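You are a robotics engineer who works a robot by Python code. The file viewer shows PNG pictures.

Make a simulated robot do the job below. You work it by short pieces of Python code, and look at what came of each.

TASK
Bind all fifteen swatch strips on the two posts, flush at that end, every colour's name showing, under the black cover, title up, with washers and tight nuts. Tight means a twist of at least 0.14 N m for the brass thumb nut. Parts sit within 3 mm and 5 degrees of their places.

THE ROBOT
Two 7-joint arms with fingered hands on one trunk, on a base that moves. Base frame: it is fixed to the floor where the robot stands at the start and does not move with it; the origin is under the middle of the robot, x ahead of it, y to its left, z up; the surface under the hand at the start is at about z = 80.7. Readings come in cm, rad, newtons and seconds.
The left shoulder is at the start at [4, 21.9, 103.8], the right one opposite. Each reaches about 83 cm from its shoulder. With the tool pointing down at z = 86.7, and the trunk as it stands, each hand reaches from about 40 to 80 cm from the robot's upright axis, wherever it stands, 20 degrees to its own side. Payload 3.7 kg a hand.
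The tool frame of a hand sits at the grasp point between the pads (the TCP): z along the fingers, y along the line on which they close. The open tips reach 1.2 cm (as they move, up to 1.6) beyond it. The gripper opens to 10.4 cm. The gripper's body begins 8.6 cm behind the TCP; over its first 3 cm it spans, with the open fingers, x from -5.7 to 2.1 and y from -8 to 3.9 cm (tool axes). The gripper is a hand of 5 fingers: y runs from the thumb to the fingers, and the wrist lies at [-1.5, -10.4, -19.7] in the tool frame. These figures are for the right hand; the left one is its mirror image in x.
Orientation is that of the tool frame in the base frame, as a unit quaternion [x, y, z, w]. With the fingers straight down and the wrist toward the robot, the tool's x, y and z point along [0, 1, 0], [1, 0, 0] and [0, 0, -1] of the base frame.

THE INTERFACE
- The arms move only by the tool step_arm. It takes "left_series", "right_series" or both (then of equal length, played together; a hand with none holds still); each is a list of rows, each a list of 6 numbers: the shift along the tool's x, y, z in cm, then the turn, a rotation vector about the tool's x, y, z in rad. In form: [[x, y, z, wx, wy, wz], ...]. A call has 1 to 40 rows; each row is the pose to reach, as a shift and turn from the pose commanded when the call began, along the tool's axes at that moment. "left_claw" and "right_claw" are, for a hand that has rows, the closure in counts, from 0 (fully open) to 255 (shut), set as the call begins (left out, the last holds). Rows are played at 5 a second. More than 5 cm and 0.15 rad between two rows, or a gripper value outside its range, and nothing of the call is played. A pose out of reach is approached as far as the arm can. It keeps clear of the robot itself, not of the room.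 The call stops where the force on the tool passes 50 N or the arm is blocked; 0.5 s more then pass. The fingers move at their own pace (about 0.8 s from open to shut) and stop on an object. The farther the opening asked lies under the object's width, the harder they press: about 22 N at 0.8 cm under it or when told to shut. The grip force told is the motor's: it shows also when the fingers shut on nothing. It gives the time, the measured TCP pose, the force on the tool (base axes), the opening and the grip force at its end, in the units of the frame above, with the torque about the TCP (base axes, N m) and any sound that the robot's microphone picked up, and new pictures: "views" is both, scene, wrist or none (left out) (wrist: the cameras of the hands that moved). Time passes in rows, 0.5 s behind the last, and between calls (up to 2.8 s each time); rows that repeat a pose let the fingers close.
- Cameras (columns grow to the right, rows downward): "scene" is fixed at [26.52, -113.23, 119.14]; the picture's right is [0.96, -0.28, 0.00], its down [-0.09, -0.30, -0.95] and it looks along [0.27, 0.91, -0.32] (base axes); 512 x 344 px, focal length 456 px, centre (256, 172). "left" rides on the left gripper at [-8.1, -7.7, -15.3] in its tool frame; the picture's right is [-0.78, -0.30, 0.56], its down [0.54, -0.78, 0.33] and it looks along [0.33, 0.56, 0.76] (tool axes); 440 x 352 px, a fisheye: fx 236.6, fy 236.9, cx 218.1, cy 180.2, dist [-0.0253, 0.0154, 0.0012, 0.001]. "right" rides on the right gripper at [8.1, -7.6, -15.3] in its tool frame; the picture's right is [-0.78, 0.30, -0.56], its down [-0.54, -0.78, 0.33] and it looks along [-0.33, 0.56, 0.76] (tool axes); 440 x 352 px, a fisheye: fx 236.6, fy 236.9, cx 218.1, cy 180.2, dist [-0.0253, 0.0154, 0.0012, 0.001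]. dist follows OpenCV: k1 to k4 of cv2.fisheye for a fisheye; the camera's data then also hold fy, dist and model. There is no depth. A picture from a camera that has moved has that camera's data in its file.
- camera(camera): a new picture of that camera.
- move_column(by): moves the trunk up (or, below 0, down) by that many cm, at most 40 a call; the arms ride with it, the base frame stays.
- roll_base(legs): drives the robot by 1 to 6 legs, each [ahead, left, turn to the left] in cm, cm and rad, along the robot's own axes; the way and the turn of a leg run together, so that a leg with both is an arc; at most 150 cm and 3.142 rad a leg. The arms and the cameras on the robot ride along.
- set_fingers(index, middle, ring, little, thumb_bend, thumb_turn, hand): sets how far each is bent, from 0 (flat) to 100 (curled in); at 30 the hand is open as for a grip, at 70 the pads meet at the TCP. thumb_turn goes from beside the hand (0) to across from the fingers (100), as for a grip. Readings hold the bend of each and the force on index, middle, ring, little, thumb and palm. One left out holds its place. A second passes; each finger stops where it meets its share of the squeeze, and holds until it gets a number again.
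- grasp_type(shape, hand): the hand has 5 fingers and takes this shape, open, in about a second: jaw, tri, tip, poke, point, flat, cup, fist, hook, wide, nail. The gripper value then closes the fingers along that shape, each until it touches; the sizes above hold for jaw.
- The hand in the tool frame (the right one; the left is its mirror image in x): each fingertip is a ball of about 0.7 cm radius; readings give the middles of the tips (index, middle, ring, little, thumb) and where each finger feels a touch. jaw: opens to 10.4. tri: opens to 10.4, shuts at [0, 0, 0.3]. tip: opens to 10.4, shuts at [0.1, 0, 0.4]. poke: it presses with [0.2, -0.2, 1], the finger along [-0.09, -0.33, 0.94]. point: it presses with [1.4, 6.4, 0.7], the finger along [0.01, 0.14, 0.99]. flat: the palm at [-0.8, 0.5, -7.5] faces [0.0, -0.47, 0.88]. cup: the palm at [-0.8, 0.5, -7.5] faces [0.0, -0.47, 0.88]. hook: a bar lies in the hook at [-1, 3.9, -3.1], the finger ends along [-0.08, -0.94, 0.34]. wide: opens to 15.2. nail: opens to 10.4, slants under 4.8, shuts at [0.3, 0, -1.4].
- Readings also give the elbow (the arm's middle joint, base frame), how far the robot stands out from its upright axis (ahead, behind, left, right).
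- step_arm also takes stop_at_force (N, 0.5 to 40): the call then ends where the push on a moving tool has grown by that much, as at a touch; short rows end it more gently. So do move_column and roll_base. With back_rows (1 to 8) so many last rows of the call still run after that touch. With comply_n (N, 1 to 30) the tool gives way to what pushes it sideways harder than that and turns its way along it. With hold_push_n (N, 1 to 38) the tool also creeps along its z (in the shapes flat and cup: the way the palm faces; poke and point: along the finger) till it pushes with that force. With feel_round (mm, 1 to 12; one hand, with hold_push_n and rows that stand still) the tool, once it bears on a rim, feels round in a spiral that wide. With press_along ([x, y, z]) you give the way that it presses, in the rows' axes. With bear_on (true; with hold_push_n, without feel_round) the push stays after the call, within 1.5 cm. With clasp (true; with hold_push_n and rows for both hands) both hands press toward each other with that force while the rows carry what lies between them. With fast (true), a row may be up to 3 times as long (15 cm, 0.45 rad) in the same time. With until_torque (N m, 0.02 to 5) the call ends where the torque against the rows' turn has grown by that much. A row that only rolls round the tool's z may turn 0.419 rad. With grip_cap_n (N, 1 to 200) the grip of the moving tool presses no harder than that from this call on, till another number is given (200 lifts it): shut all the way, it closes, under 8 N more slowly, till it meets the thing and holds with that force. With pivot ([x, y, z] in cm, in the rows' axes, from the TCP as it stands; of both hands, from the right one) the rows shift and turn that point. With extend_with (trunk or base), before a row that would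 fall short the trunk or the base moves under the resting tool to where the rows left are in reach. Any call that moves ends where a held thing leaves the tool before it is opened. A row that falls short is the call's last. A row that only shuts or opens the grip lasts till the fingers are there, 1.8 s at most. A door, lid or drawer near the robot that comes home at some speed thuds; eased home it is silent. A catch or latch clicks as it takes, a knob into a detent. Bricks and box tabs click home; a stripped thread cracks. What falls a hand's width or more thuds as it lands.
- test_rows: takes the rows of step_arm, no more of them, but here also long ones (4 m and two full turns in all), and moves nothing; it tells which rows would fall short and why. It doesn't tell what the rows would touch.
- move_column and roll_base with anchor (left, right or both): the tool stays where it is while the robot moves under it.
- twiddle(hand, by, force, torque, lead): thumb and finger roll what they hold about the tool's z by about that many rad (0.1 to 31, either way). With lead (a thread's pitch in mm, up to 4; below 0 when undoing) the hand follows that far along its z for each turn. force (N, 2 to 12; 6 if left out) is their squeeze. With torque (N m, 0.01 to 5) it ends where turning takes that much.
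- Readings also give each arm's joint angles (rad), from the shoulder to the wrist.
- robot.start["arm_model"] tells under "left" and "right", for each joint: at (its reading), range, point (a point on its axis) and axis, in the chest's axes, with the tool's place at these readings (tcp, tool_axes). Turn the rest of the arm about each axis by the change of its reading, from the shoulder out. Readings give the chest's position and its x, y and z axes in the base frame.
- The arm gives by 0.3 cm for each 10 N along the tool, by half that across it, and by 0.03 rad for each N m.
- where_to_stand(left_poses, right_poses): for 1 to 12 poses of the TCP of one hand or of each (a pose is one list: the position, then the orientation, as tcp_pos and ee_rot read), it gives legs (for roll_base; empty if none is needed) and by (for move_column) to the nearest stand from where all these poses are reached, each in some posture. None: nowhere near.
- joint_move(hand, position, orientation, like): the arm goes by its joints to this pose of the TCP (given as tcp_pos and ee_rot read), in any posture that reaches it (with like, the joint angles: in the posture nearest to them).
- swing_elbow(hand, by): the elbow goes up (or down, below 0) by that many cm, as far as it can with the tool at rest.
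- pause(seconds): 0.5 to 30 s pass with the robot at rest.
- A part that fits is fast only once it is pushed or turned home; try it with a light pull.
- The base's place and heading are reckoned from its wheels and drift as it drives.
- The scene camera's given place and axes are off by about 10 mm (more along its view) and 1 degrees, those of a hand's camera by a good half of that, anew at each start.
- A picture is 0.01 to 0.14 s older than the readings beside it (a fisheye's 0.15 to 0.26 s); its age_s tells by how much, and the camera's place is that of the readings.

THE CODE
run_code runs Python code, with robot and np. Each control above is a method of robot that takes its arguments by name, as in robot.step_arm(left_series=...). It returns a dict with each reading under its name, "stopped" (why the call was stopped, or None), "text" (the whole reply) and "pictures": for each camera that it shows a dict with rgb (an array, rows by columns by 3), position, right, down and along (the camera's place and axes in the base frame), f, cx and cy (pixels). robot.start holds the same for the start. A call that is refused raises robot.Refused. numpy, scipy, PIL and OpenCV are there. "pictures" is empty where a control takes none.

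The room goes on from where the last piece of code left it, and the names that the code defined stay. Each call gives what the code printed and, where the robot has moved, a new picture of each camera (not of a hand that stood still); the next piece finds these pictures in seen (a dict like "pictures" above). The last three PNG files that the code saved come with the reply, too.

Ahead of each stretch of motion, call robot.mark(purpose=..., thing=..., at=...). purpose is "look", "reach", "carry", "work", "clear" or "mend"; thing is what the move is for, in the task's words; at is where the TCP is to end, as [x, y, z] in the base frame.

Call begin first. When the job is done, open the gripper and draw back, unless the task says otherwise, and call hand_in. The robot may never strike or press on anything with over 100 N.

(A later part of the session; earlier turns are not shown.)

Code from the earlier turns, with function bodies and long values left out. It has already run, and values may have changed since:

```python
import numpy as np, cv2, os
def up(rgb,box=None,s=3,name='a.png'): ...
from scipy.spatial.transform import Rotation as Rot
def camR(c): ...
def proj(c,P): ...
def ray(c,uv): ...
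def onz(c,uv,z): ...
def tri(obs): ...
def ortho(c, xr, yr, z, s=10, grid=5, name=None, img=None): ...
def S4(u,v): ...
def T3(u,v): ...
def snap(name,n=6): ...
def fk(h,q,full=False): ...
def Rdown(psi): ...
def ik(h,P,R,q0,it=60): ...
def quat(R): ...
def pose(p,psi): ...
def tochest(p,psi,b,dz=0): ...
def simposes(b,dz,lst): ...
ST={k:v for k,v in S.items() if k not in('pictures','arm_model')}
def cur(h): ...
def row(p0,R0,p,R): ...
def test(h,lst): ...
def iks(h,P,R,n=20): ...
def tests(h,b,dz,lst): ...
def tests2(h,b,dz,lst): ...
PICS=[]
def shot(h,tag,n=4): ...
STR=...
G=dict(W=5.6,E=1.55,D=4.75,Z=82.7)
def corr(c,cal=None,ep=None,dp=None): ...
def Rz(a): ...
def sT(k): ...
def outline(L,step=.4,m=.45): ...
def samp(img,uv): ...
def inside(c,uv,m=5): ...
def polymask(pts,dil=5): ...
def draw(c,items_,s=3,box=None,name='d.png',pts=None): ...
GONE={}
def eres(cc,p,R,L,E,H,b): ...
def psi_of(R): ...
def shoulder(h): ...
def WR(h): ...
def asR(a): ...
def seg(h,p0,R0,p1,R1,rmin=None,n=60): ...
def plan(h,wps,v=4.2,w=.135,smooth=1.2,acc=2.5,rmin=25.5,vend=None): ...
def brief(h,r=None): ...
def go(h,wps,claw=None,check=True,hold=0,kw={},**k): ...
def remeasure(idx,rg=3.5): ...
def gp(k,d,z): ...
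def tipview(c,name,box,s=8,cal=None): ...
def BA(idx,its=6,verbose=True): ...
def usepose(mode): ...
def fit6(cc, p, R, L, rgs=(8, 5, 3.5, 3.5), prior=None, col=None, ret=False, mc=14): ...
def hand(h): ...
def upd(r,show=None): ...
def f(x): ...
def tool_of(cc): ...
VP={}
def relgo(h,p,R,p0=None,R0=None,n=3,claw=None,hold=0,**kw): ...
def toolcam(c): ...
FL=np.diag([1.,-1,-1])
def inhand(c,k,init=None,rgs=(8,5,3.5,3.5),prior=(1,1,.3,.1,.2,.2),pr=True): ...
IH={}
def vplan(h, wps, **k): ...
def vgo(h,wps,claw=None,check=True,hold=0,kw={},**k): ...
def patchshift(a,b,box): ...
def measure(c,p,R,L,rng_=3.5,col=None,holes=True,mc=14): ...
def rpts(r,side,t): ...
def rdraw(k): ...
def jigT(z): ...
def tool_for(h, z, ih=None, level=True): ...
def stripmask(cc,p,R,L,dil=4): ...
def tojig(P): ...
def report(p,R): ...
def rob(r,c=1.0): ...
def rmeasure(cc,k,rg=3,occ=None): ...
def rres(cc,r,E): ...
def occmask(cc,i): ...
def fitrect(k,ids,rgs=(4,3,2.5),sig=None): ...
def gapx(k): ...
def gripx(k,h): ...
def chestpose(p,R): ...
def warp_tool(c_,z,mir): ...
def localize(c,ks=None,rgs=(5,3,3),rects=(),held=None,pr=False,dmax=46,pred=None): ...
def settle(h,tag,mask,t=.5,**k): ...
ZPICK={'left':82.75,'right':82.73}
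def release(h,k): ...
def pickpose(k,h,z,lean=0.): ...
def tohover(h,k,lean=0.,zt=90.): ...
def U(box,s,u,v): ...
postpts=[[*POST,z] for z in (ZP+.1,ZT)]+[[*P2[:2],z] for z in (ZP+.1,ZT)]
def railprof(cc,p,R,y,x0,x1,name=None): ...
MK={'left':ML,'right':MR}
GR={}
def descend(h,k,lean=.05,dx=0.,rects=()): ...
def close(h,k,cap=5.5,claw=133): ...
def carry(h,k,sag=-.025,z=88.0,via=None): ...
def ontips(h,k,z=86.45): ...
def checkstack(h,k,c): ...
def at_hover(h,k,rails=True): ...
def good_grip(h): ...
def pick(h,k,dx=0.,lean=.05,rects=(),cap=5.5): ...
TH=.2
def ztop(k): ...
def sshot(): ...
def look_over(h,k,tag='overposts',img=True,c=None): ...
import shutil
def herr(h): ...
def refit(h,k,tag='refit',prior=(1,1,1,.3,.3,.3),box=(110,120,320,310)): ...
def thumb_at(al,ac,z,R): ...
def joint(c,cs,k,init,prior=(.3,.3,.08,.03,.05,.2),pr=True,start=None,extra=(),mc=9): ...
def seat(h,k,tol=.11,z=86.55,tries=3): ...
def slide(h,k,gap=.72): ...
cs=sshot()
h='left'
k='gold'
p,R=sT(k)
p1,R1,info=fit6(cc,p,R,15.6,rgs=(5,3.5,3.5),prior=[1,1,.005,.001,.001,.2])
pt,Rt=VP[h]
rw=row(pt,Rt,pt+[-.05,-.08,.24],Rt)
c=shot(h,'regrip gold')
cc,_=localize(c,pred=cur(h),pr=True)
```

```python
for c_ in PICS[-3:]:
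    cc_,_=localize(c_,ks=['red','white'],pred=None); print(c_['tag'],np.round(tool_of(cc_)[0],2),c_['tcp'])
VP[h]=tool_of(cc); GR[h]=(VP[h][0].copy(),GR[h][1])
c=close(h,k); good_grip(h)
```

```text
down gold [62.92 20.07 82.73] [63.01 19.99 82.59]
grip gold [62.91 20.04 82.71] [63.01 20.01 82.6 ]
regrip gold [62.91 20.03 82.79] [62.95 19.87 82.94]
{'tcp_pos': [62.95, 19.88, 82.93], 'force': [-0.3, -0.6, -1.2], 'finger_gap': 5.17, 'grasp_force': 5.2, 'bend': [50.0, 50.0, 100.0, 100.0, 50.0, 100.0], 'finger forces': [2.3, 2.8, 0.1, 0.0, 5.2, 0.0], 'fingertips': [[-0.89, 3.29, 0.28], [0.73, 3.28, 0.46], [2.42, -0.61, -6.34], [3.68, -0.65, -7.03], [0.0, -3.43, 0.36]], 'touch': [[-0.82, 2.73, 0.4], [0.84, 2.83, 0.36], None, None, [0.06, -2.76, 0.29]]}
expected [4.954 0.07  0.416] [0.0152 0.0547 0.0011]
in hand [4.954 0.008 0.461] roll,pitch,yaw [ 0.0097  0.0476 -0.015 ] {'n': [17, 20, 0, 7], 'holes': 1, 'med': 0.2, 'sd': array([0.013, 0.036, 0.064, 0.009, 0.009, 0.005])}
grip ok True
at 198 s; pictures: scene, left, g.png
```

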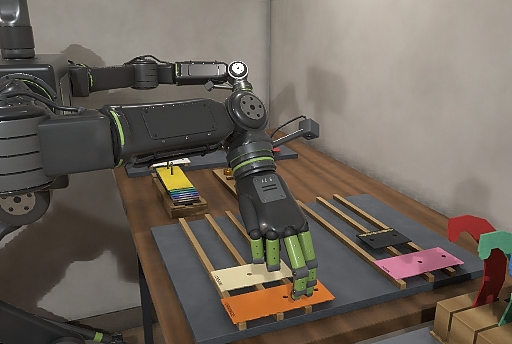

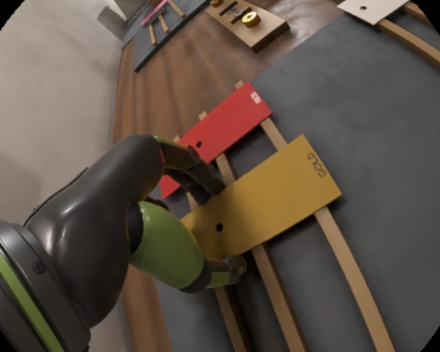

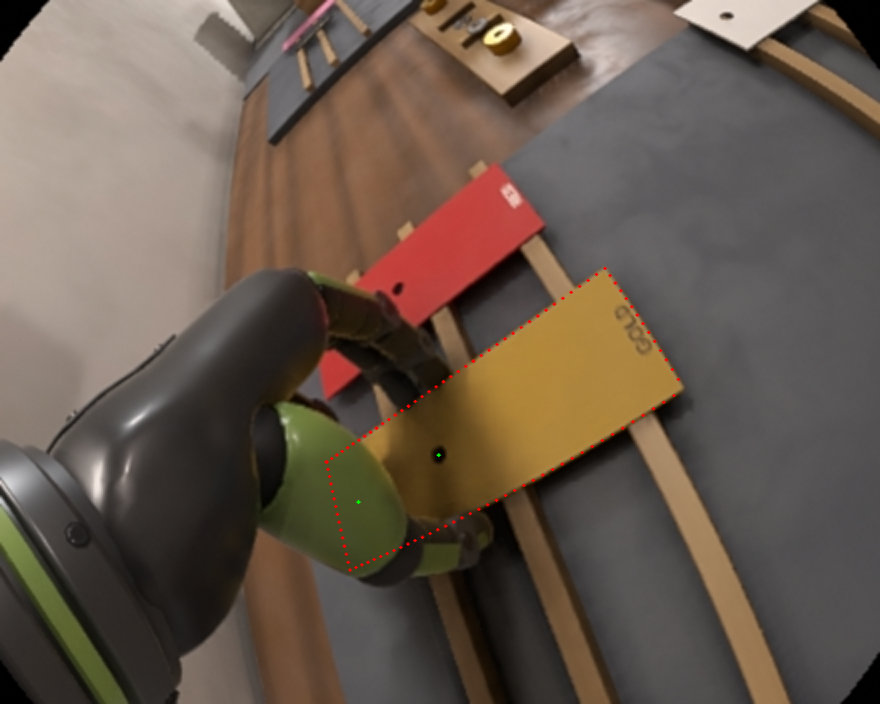

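```python
VP[h]=(VP[h][0]+[0,-.08,.08],VP[h][1])
c=carry(h,k,sag=-.015,z=87.6)
if herr(h)[0]<.6 and abs(Rot.from_matrix(FL@IH[h][1]).as_rotvec()[1]-.03)<.05: c=seat(h,k)
```

```text
left t 202.8 p [36.09 -8.49 87.88] psi 0.1088 tilt [ 0.036 -0.008] F [0.0, -0.6, -1.6] gap 5.14 grip 5.4 q [ 2.    0.17 -1.7   2.35  1.35 -1.68  2.26] chest z 103.65
{'tcp_pos': [36.09, -8.49, 87.88], 'force': [0.0, -0.6, -1.6], 'finger_gap': 5.14, 'grasp_force': 5.4, 'bend': [50.0, 50.0, 100.0, 100.0, 50.0, 100.0], 'finger forces': [2.5, 2.3, 0.0, 0.0, 4.8, 0.0], 'fingertips': [[-0.89, 3.33, 0.28], [1.0, 3.36, 0.44], [2.51, -0.51, -6.55], [3.68, -0.65, -7.03], [0.0, -3.43, 0.36]], 'touch': [[-0.69, 2.67, 0.37], [0.91, 2.83, 0.44], None, None, [0.07, -2.96, 0.24]]}
in hand [4.948 0.031 0.742] roll,pitch,yaw [ 0.0022  0.0755 -0.0094] {'n': [15, 20, 0, 6], 'holes': 1, 'med': 0.11, 'sd': array([0.015, 0.053, 0.085, 0.011, 0.013, 0.007])}
loc [-0.101  0.032  0.104 -0.     0.002  0.001] {'white': (17, 0.21)} {'block': [(0, 10, 0.1), (3, 14, 0.1)], 'board': [(0, 49, 0.1), (1, 45, 0.1), (3, 16, -0.1)]} [0.022 0.027 0.024 0.001 0.001 0.001]
outer hole (along,across,z) [ 0.073  0.094 87.277] inner [ 0.077  0.074 87.465] roll,pitch,yaw [-0.008   0.0393  0.0044]
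joint [4.944 0.053 0.762] [ 0.019   0.0895 -0.0175] [19, 20, 0, 7] 1 [5, 11, 0, 7] med 0.24 [0.017 0.048 0.105 0.008 0.008 0.004]
outer hole (along,across,z) [ 0.071  0.072 87.257] inner [ 0.077  0.088 87.513] roll,pitch,yaw [ 0.0088  0.0534 -0.0035]
at 203 s; pictures: scene, left, r.png, s.png
```

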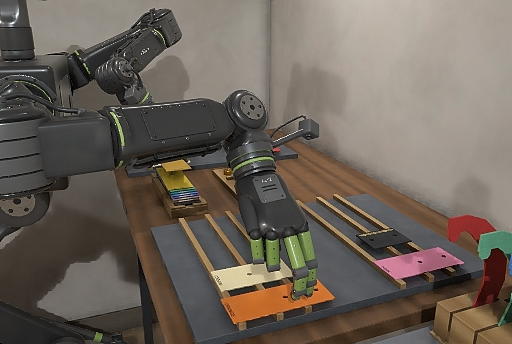

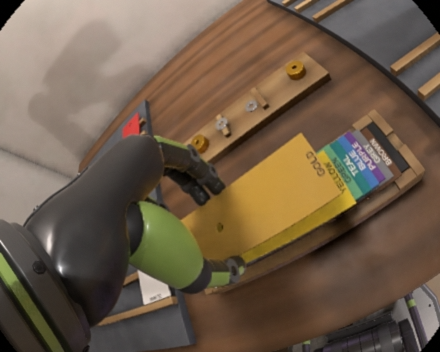

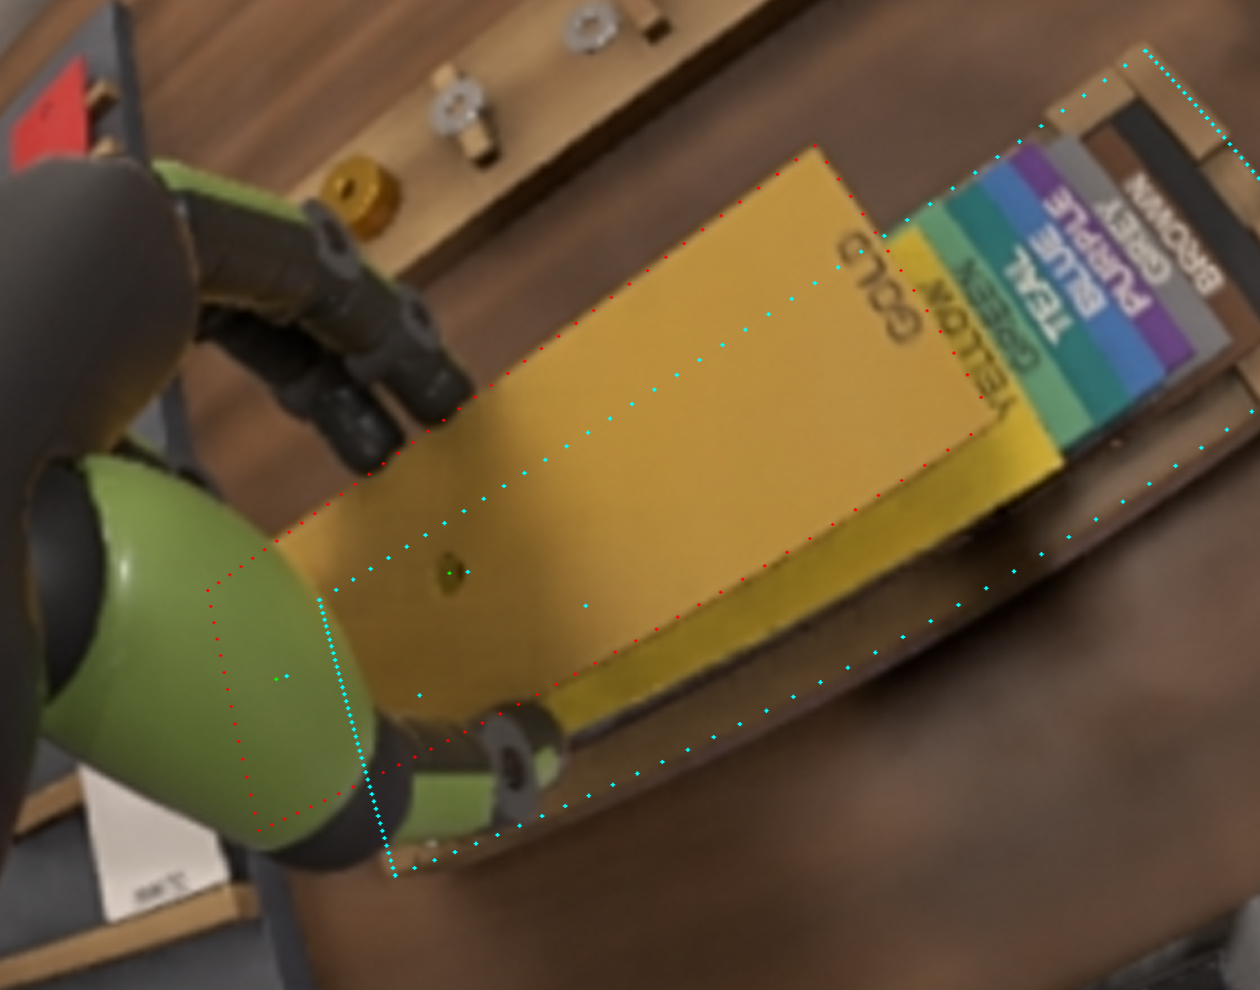

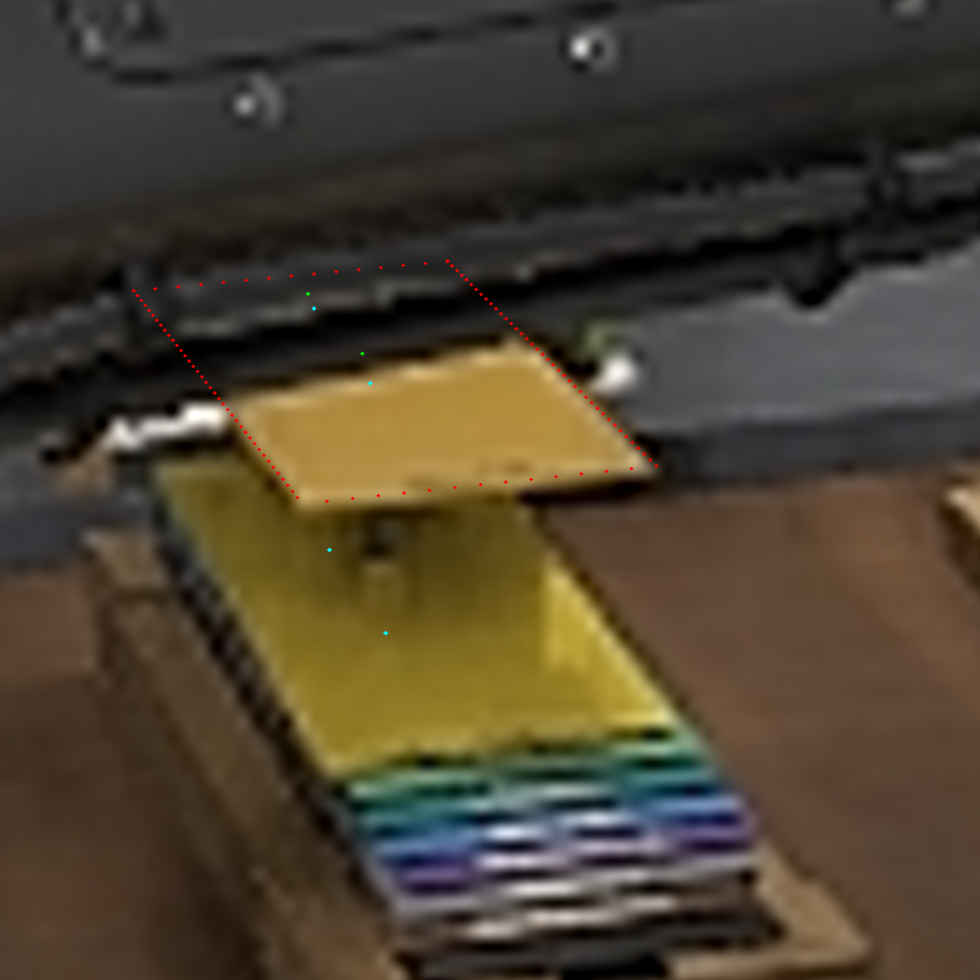

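```python
c=seat(h,k,tol=.125)
```

```text
left t 204.3 p [36.26 -8.56 86.85] psi 0.1152 tilt [ 0.089 -0.012] F [1.2, 0.2, 1.2] gap 5.15 grip 5.1 q [ 2.    0.12 -1.74  2.32  1.35 -1.69  2.27] chest z 103.72
{'tcp_pos': [36.26, -8.56, 86.85], 'force': [1.2, 0.2, 1.2], 'finger_gap': 5.15, 'grasp_force': 5.1, 'bend': [50.0, 50.0, 100.0, 100.0, 50.0, 100.0], 'finger forces': [2.6, 3.0, 0.1, 0.0, 4.7, 0.0], 'fingertips': [[-0.89, 3.33, 0.28], [1.0, 3.36, 0.44], [2.51, -0.51, -6.55], [3.68, -0.65, -7.03], [0.0, -3.43, 0.36]], 'touch': [[-0.86, 2.88, 0.35], [0.91, 2.83, 0.46], None, None, [-0.02, -2.86, 0.32]]}
in hand [ 4.97  -0.047  0.28 ] roll,pitch,yaw [ 0.0193  0.0201 -0.0118] {'n': [18, 20, 0, 7], 'holes': 1, 'med': 0.11, 'sd': array([0.015, 0.046, 0.079, 0.01 , 0.011, 0.006])}
loc [ 0.025 -0.012  0.071  0.     0.001  0.   ] {'white': (18, 0.16)} {'block': [(0, 9, -0.1), (3, 14, 0.1)], 'board': [(0, 48, 0.0), (1, 45, -0.0), (3, 16, -0.1)]} [0.022 0.024 0.024 0.001 0.001 0.001]
outer hole (along,across,z) [-0.055  0.063 87.149] inner [-0.044  0.013 86.825] roll,pitch,yaw [ 0.0014 -0.0676  0.0105]
joint [ 4.967 -0.05   0.28 ] [ 0.014   0.0157 -0.0098] [19, 20, 0, 8] 1 [17, 15, 0, 9] med 0.21 [0.014 0.037 0.069 0.007 0.007 0.004]
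outer hole (along,across,z) [-0.058  0.067 87.148] inner [-0.046  0.007 86.803] roll,pitch,yaw [-0.0038 -0.0721  0.0123]
at 204 s; pictures: scene, left, r.png, s.png
```

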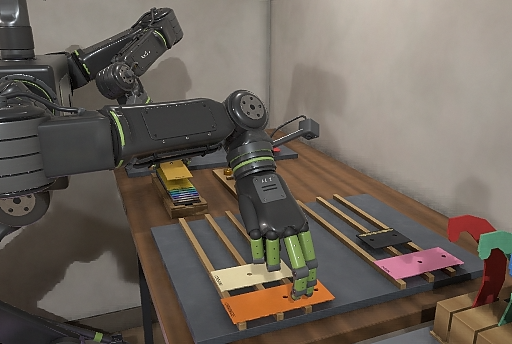

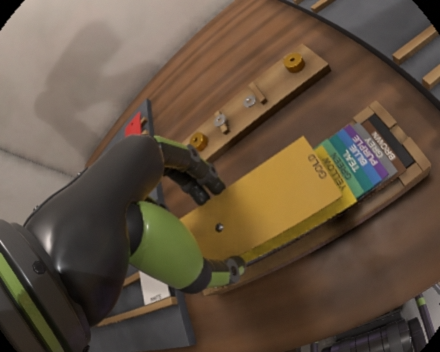

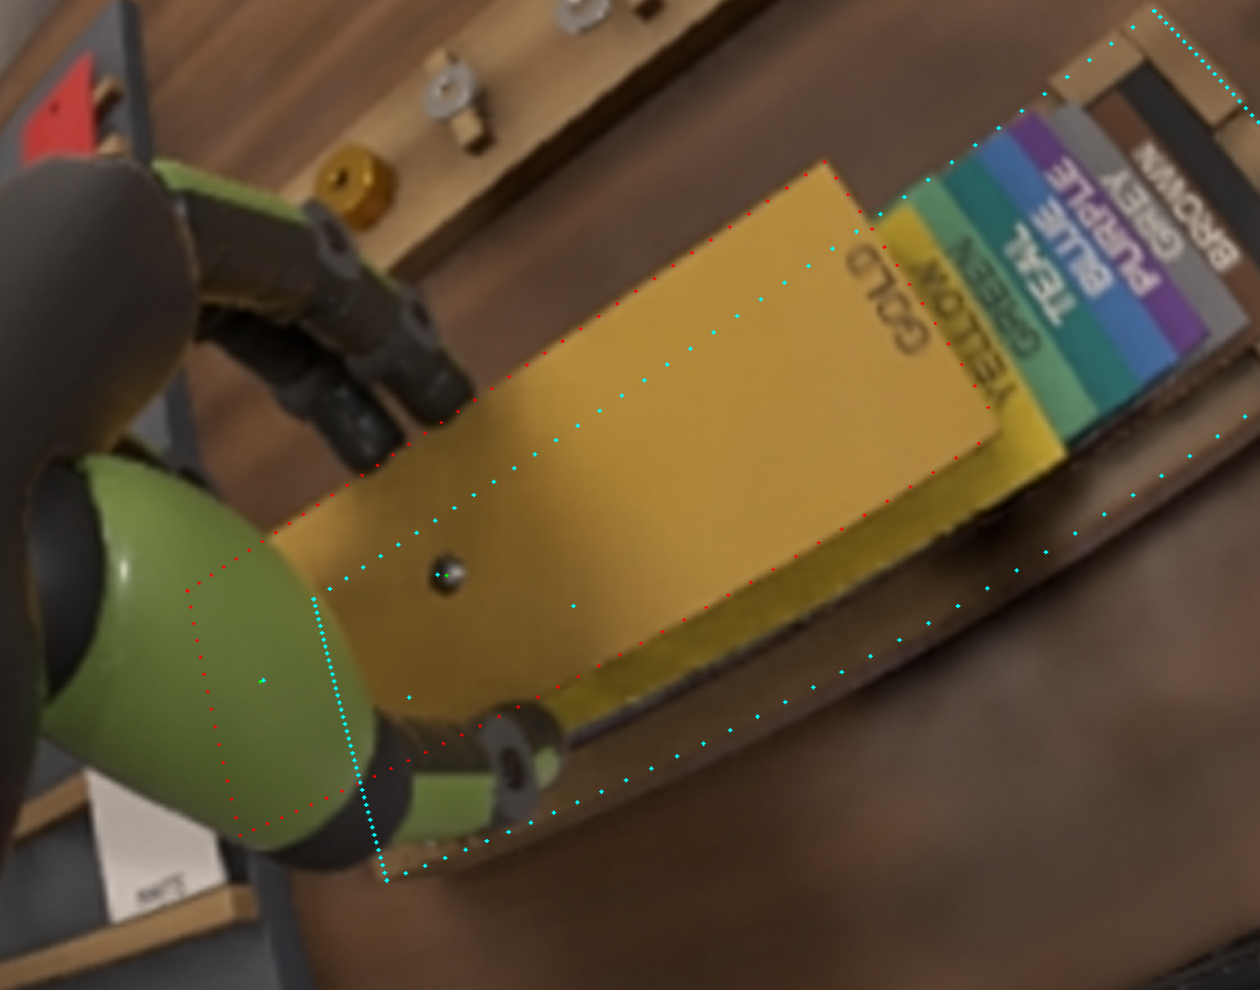

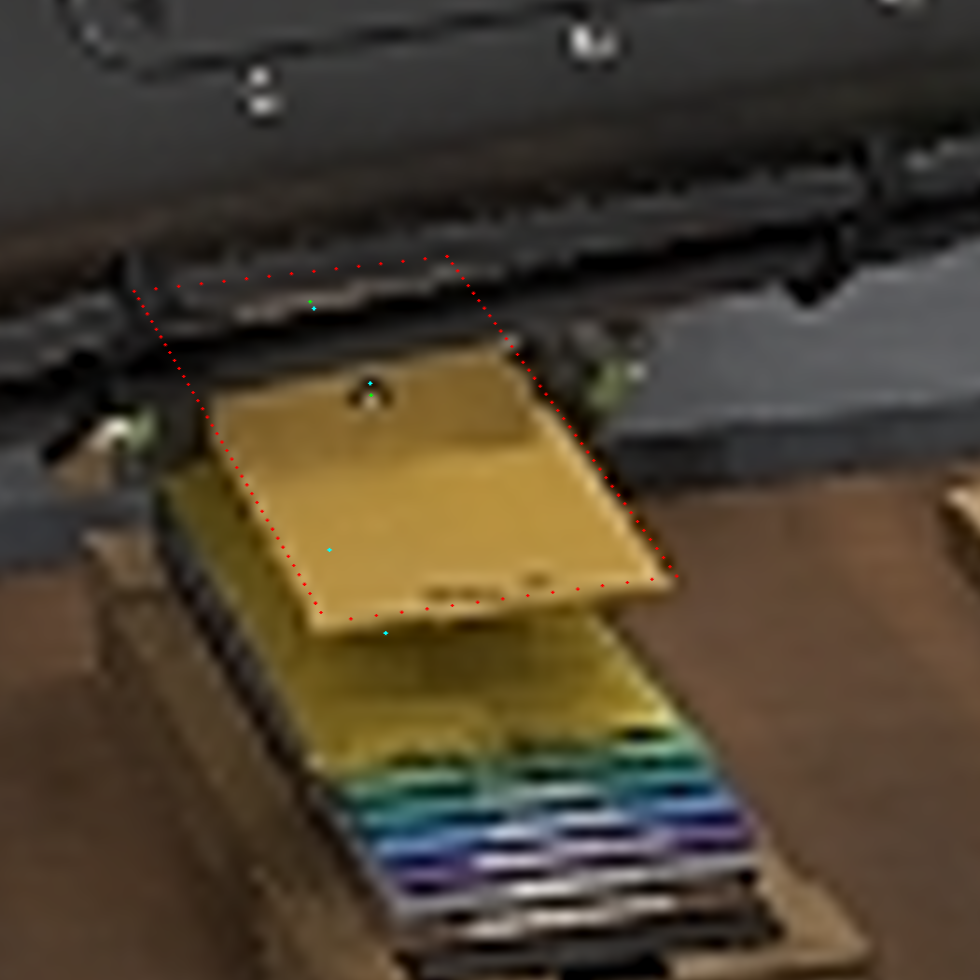

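```python
def about_inner(h,dyaw,dal=0.,dac=0.,dz=0.,dpitch=0.,base=None):
    pt,Rt=base or VP[h]; p,R=pt+Rt@IH[h][0],Rt@IH[h][1]; ci=p-R[:,0]*G['D']; Rj=jigT(0)[1]
    D=Rj@Rot.from_rotvec([0,dpitch,dyaw]).as_matrix()@Rj.T
    return ci+D@(pt-ci)+Rj@[dal,dac,dz],D@Rt
pt,Rt=VP[h]
a=about_inner(h,-.019,.05,-.015,0.); b=about_inner(h,-.019,.05,-.015,-.1,.045)
rows=[row(pt,Rt,*a)]*2+[row(pt,Rt,*b)]*2
upd(robot.step_arm(left_series=[[float(x) for x in r] for r in rows])); VP[h]=b; hand(h)
c=look_over(h,k,'wiggle')
```

```text
{'tcp_pos': [36.08, -8.62, 86.88], 'force': [0.5, 0.6, -0.6], 'finger_gap': 5.19, 'grasp_force': 4.9, 'bend': [50.0, 50.0, 100.0, 100.0, 50.0, 100.0], 'finger forces': [2.6, 2.4, 0.0, 0.0, 4.3, 0.1], 'fingertips': [[-0.89, 3.33, 0.28], [1.0, 3.36, 0.44], [2.51, -0.51, -6.4], [3.71, -0.66, -6.92], [0.09, -3.35, 0.31]], 'touch': [[-0.78, 2.79, 0.3], [0.92, 2.79, 0.35], None, None, [-0.01, -2.78, 0.3]]}
in hand [ 4.946 -0.027  0.569] roll,pitch,yaw [ 0.0126  0.0668 -0.0078] {'n': [17, 20, 0, 8], 'holes': 1, 'med': 0.1, 'sd': array([0.013, 0.042, 0.07 , 0.01 , 0.01 , 0.006])}
loc [-0.002  0.136  0.09   0.001  0.001  0.   ] {'white': (20, 0.18)} {'block': [(0, 9, 0.0), (3, 14, 0.1)], 'board': [(0, 49, 0.0), (1, 44, 0.1), (3, 16, -0.1)]} [0.022 0.025 0.022 0.001 0.001 0.001]
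outer hole (along,across,z) [ 0.047  0.064 86.473] inner [ 0.048  0.081 86.587] roll,pitch,yaw [-0.0049  0.0239 -0.0035]
joint [ 4.943 -0.012  0.602] [ 0.0193  0.0741 -0.0115] [18, 20, 0, 7] 1 [17, 24, 0, 10] med 0.23 [0.013 0.034 0.055 0.006 0.006 0.004]
outer hole (along,across,z) [ 0.045  0.048 86.439] inner [ 0.047  0.082 86.589] roll,pitch,yaw [ 0.0018  0.0312 -0.0071]
at 205 s; pictures: scene, r.png, s.png
```

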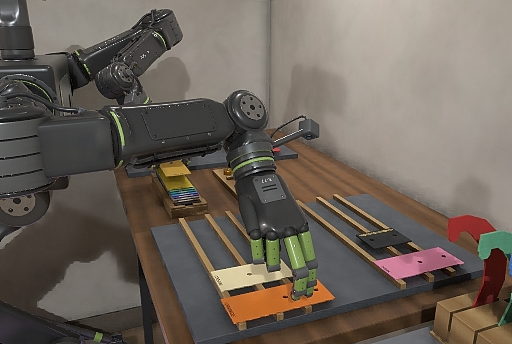

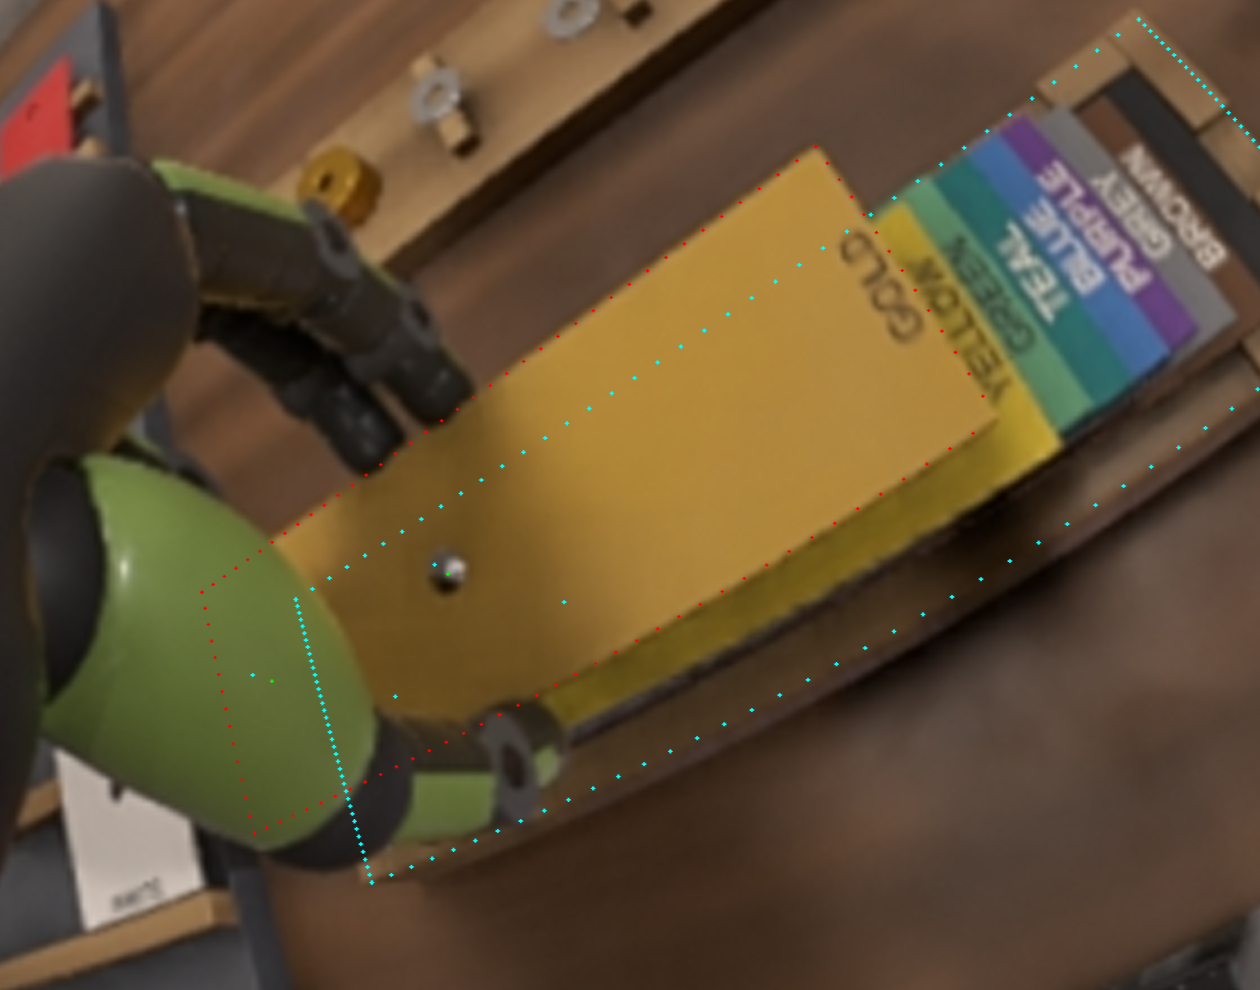

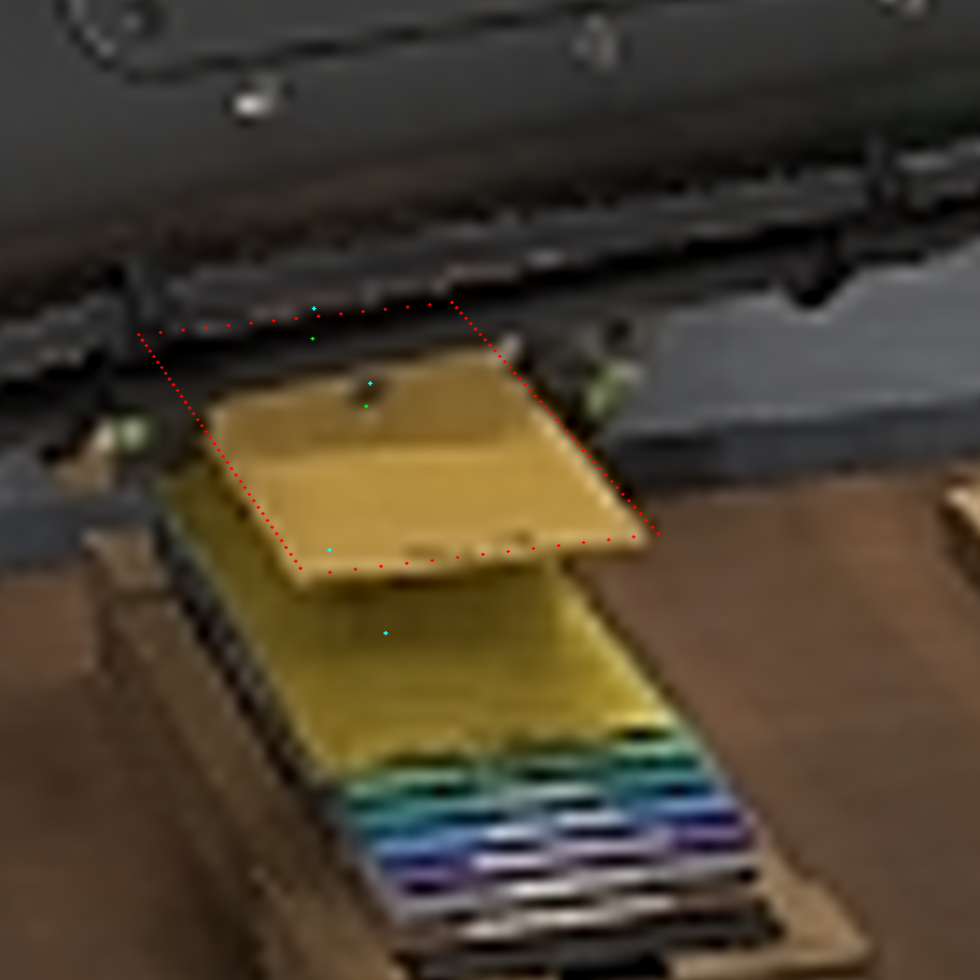

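```python
slide(h,k); c=release(h,k); checkstack(h,k,c)
```

```text
left t 207.2 p [36.39 -8.6  85.06] psi 0.1039 tilt [ 0.074 -0.016] F [0.5, -0.4, -1.0] gap 4.82 grip 1.1 q [ 1.96  0.11 -1.79  2.34  1.28 -1.68  2.3 ] chest z 103.7
{'tcp_pos': [36.39, -8.6, 85.06], 'force': [0.5, -0.4, -1.0], 'finger_gap': 4.82, 'grasp_force': 1.1, 'bend': [52.0, 52.0, 96.0, 98.0, 51.0, 100.0], 'finger forces': [0.2, 0.5, 0.1, 0.0, 0.7, 0.0], 'fingertips': [[-0.88, 3.08, 0.4], [0.91, 3.12, 0.34], [2.51, -0.62, -5.71], [3.59, -0.84, -6.42], [-0.05, -3.21, 0.28]], 'touch': [None, [0.89, 2.69, 0.41], None, None, [0.01, -2.99, 0.47]]}
outer hole (along,across,z) [ 0.001  0.361 84.615] inner [ 0.001  0.392 84.66 ] roll,pitch,yaw [-0.0005  0.0093 -0.0064]
expected z 84.13 {'n': [15, 21, 0, 6], 'holes': 0, 'med': 0.16, 'sd': array([0.089, 0.034, 0.154, 0.01 , 0.014, 0.009])}
at 209 s; pictures: scene, left, s.png, r.png
```

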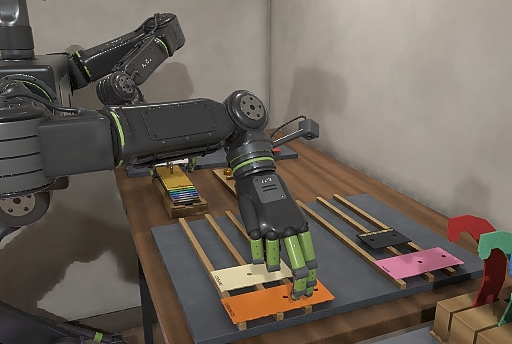

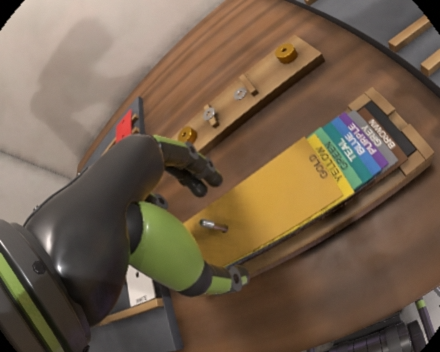

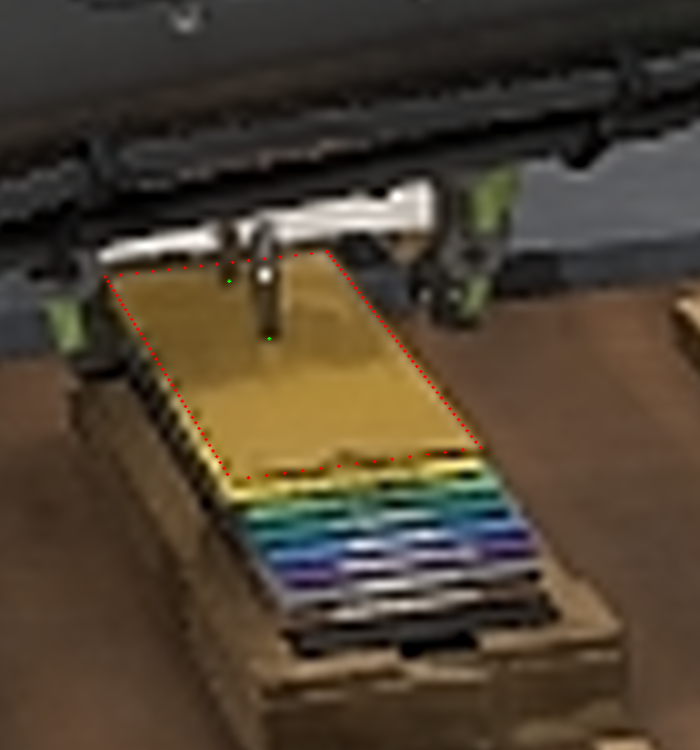

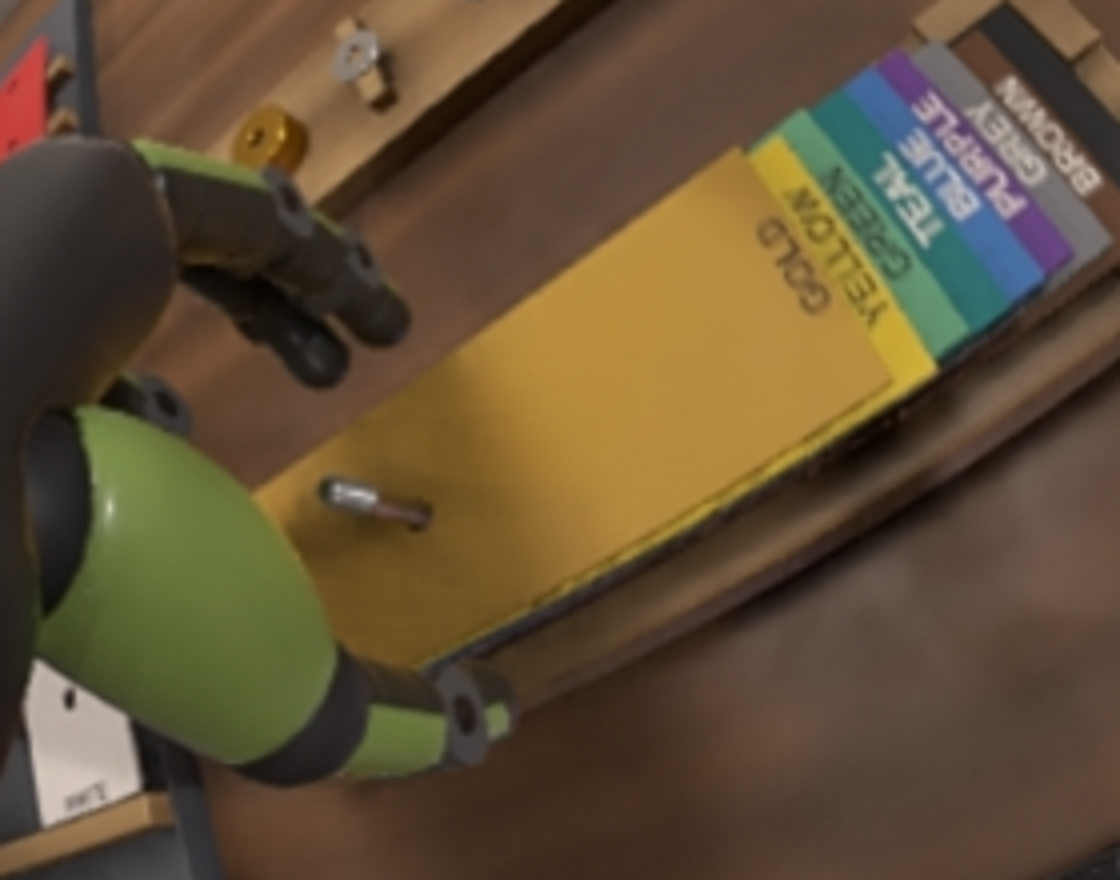

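```python
tohover('left','red',lean=.04)
c,cc=at_hover('left','red'); shutil.copy('h.png','hl.png')
c,cc=at_hover('right','orange')
p,R=sT('orange'); pc,Rc=sT('cream'); print(STR['cream'],STR['orange'])
for x in(0,-2,-4,-6): print(np.round((pc+Rc@[x,-2.8,0]-p)@R,2))
p1,R1,info=fit6(cc,pc,Rc,STR['cream'][3],rgs=(5,3.5,3.5),prior=[1,1,.005,.001,.001,.2]); print(p1-pc,info)
print(ST['right_fingertips'])
```

```text
left t 212.5 p [63.7  10.71 85.94] psi -1.4791 tilt [-0.012 -0.043] F [-0.8, 0.4, 0.7] gap 6.87 grip 0.0 q [ 1.6   0.66 -1.55  1.05  2.15 -1.29 -1.18] chest z 103.36
loc [-0.126  0.007  0.076  0.     0.001 -0.002] {'red': (58, 0.24), 'white': (19, 0.09)} {} [0.016 0.015 0.032 0.002 0.001 0.001]
red moved [-0.004  0.009  0.001] 0.0013 {'n': [20, 31, 0, 7], 'holes': 1, 'med': 0.18, 'sd': array([0.016, 0.018, 0.005, 0.001, 0.001, 0.002])}
model rails [-11.57  -6.46  -2.45] gap edges -5.96 -2.95 com -5.47
seen (array([-6.74, -2.58]), array([-7.04, -5.84, -2.96, -1.62]))
loc [ 0.002 -0.069 -0.124 -0.002 -0.001  0.003] {'orange': (53, 0.21), 'pink': (29, 0.2), 'cream': (51, 0.27)} {} [0.009 0.009 0.016 0.002 0.001 0.001]
orange moved [0.003 0.009 0.   ] 0.0027 {'n': [15, 26, 12, 0], 'holes': 2, 'med': 0.15, 'sd': array([0.01 , 0.011, 0.005, 0.001, 0.001, 0.003])}
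model rails [-12.29  -6.94  -2.67] gap edges -6.44 -3.17 com -5.88
seen (array([-3.02, -2.86]), array([], dtype=float64))
[np.float64(47.1633920466167), np.float64(-54.52649421629141), np.float64(0.08762719651437303), np.float64(11.64853056886007)] [np.float64(50.31497732698265), np.float64(-61.5620219464465), np.float64(0.09619910883034491), np.float64(14.757312462093747)]
[-2.49  4.51  0.  ]
[-4.49  4.52  0.  ]
[-6.49  4.54  0.  ]
[-8.49  4.56  0.  ]
[0.00001038 0.00497197 0.00023122] {'n': [14, 18, 12, 7], 'holes': 2, 'med': 0.23, 'sd': array([0.01 , 0.01 , 0.005, 0.001, 0.001, 0.003])}
[[0.85, 4.19, 0.4], [-0.93, 4.28, 0.45], [-2.54, -0.77, -5.48], [-3.64, -0.91, -6.05], [-0.07, -4.22, 0.34]]
at 213 s; pictures: scene, left, hl.png, h.png
```

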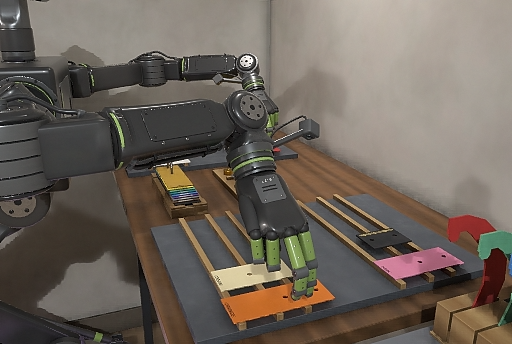

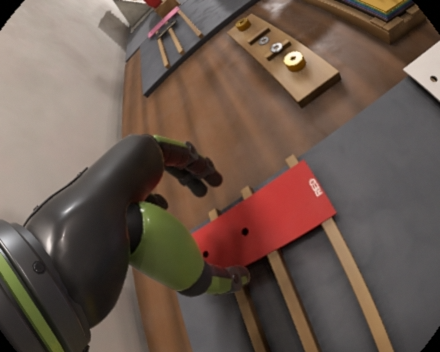

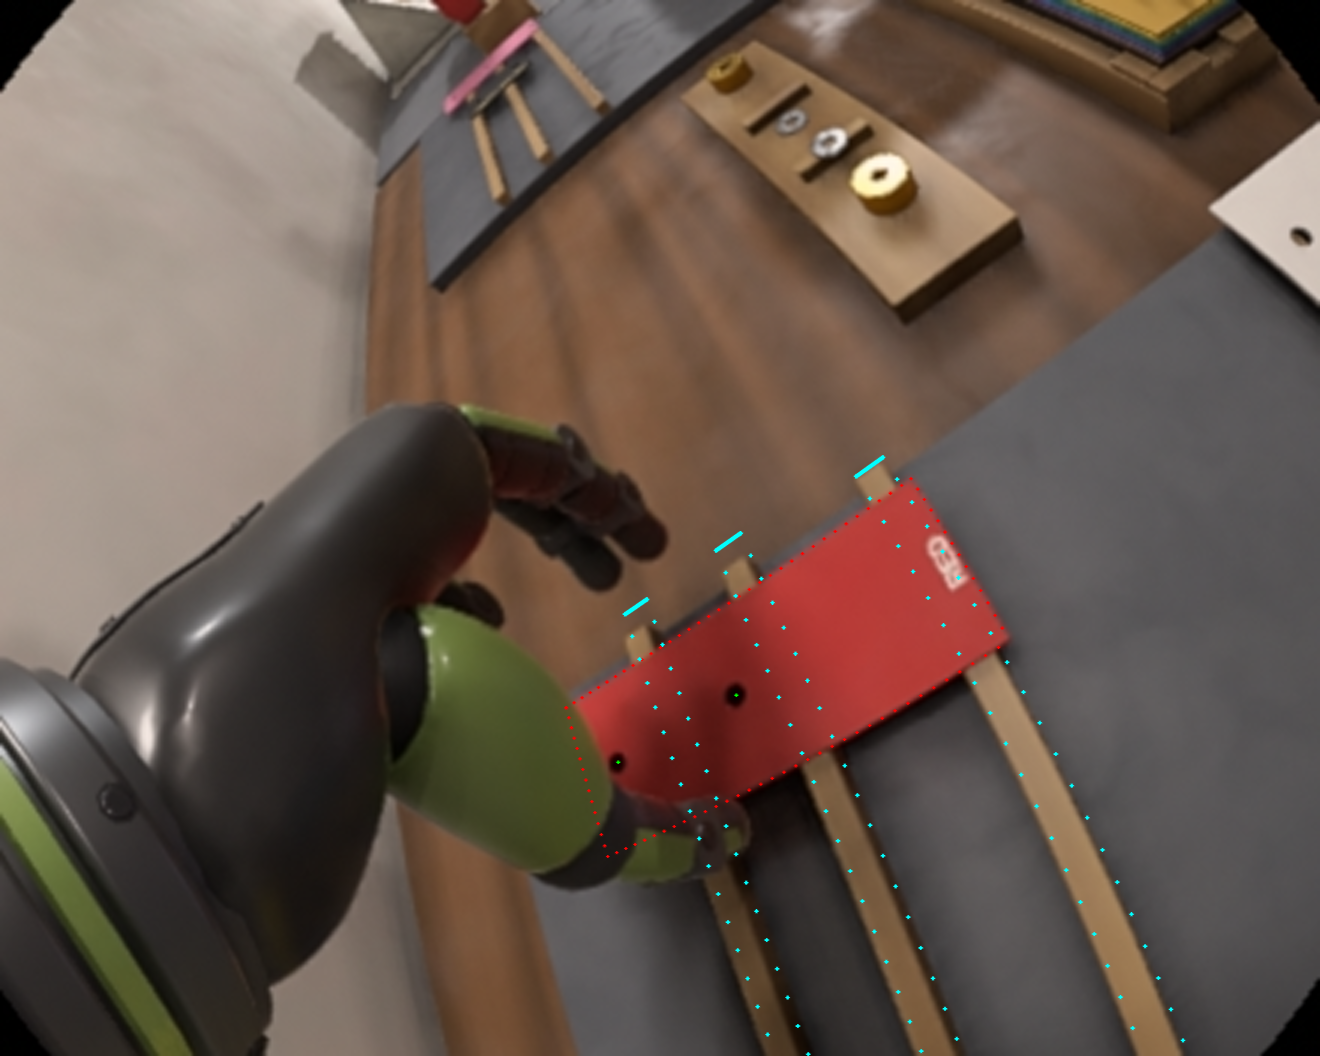

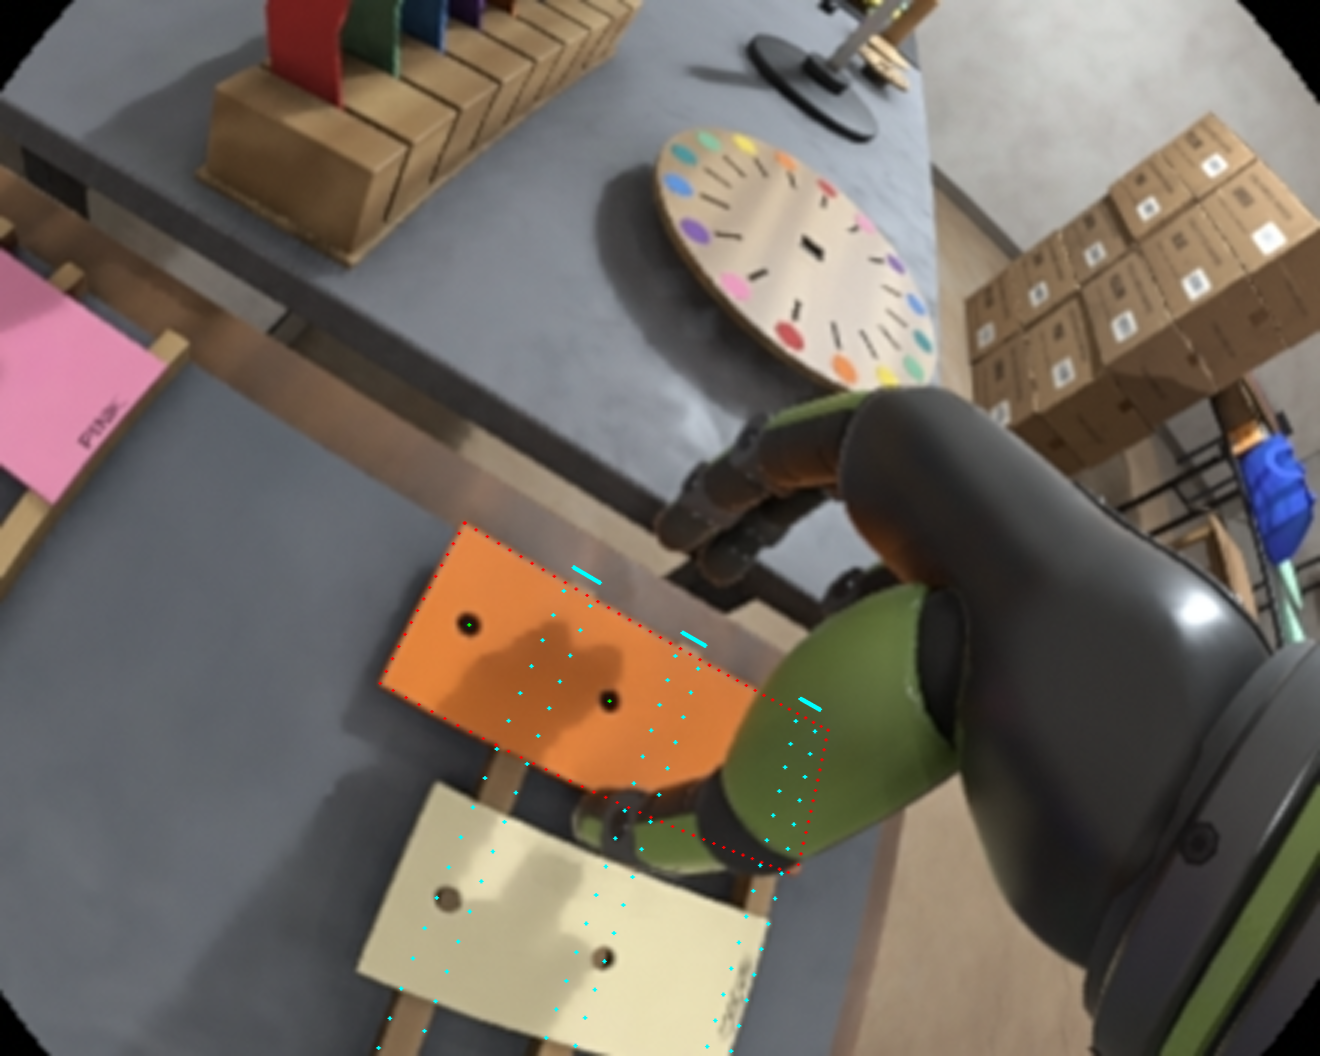

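```python
def descend(h,k,lean=.05,dx=0.,rects=(),dy=0.,claw=None,dz=0.):
    tg,R=pickpose(k,h,ZPICK[h]+dz,lean); tg=tg+sT(k)[1][:,0]*dx; t2=tg+sT(k)[1][:,1]*dy; p0=VP[h][0]
    vgo(h,[((t2[0],t2[1],min(p0[2]-.5,84.6)),R),(t2,R)],v=1.2,w=.04,smooth=.25,acc=1.5,hold=2,claw=claw,kw=dict(stop_at_force=3))
    c=shot(h,'down '+k); c['mask']=MK[h]['pre']|MK[h]['grip']; cc,_=localize(c,pred=VP[h],rects=rects,pr=True); VP[h]=tool_of(cc)
    print('at',np.round(VP[h][0],3),'err',np.round(VP[h][0]-t2,3),'tilt err',np.round(Rot.from_matrix(R.T@VP[h][1]).as_rotvec(),3),'fingers',ST[h+'_finger forces']); GR[h]=(tg,R); return c
def close(h,k,cap=5.5,claw=133,dz=None,lat=False):
    tg,R=GR[h]; e=tg-VP[h][0]; rw=[0.]*6
    if dz is None: dz=.7*e[2]+.3*(tg[2]+.1-cur(h)[0][2])
    d=np.array([0,0,dz if abs(dz)>.035 else 0.]); ax=sT(k)[1][:,1]
    if lat: d+=ax*(e@ax)
    print('shift',np.round(d,3)); rw=[float(x) for x in row(*VP[h],VP[h][0]+d,VP[h][1])]; VP[h]=(VP[h][0]+d,VP[h][1])
    upd(robot.step_arm(**{h+'_series':[rw]*6,h+'_claw':claw,'grip_cap_n':cap})); hand(h)
    GONE[k]=len(PICS); c=shot(h,'grip '+k); c['mask']=MK[h]['grip']
    pt,Rt=VP[h]; p,R=sT(k); ih=(Rt.T@(p-pt),Rt.T@R); print('expected',np.round(ih[0],3),np.round(Rot.from_matrix(FL@ih[1]).as_rotvec(),4))
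    IH[h]=inhand(c,k,init=ih,prior=(1,1,.05,.015,.015,.2)); GR[h+'0']=IH[h]
    draw(toolcam(c),[(*IH[h],STR[k][3])],name='g.png',s=2)
    return c
h='right';k='orange'
robot.mark(purpose='reach',thing='orange swatch strip',at=[float(x) for x in pickpose(k,h,82.75,.05)[0]])
c=descend(h,k,lean=.06,dy=-.3,claw=100); hand(h)
```

```text
right t 214.5 p [ 45.7  -62.3   82.84] psi -1.4750 tilt [-0.005 -0.056] F [0.0, 0.6, 0.3] gap 6.5 grip 0.0 q [ 2.14  1.44 -2.22  1.89 -2.17  1.65 -1.21] chest z 103.36
loc [-0.017 -0.063 -0.281  0.    -0.002  0.004] {'orange': (43, 0.17), 'pink': (22, 0.26), 'cream': (39, 0.34)} {} [0.007 0.008 0.016 0.002 0.001 0.001]
at [ 45.543 -62.439  82.653] err [-0.017 -0.117 -0.077] tilt err [ 0.002 -0.003 -0.001] fingers [0.0, 0.1, 0.1, 0.0, 0.1, 0.0]
{'tcp_pos': [45.7, -62.3, 82.84], 'force': [0.0, 0.6, 0.3], 'finger_gap': 6.5, 'grasp_force': 0.0, 'bend': [46.0, 46.0, 95.0, 96.0, 44.0, 100.0], 'finger forces': [0.0, 0.1, 0.1, 0.0, 0.1, 0.0], 'fingertips': [[0.81, 3.92, 0.39], [-0.87, 3.77, 0.4], [-2.37, -0.7, -5.54], [-3.67, -0.74, -6.24], [0.0, -3.96, 0.32]]}
at 215 s; pictures: scene, right
```

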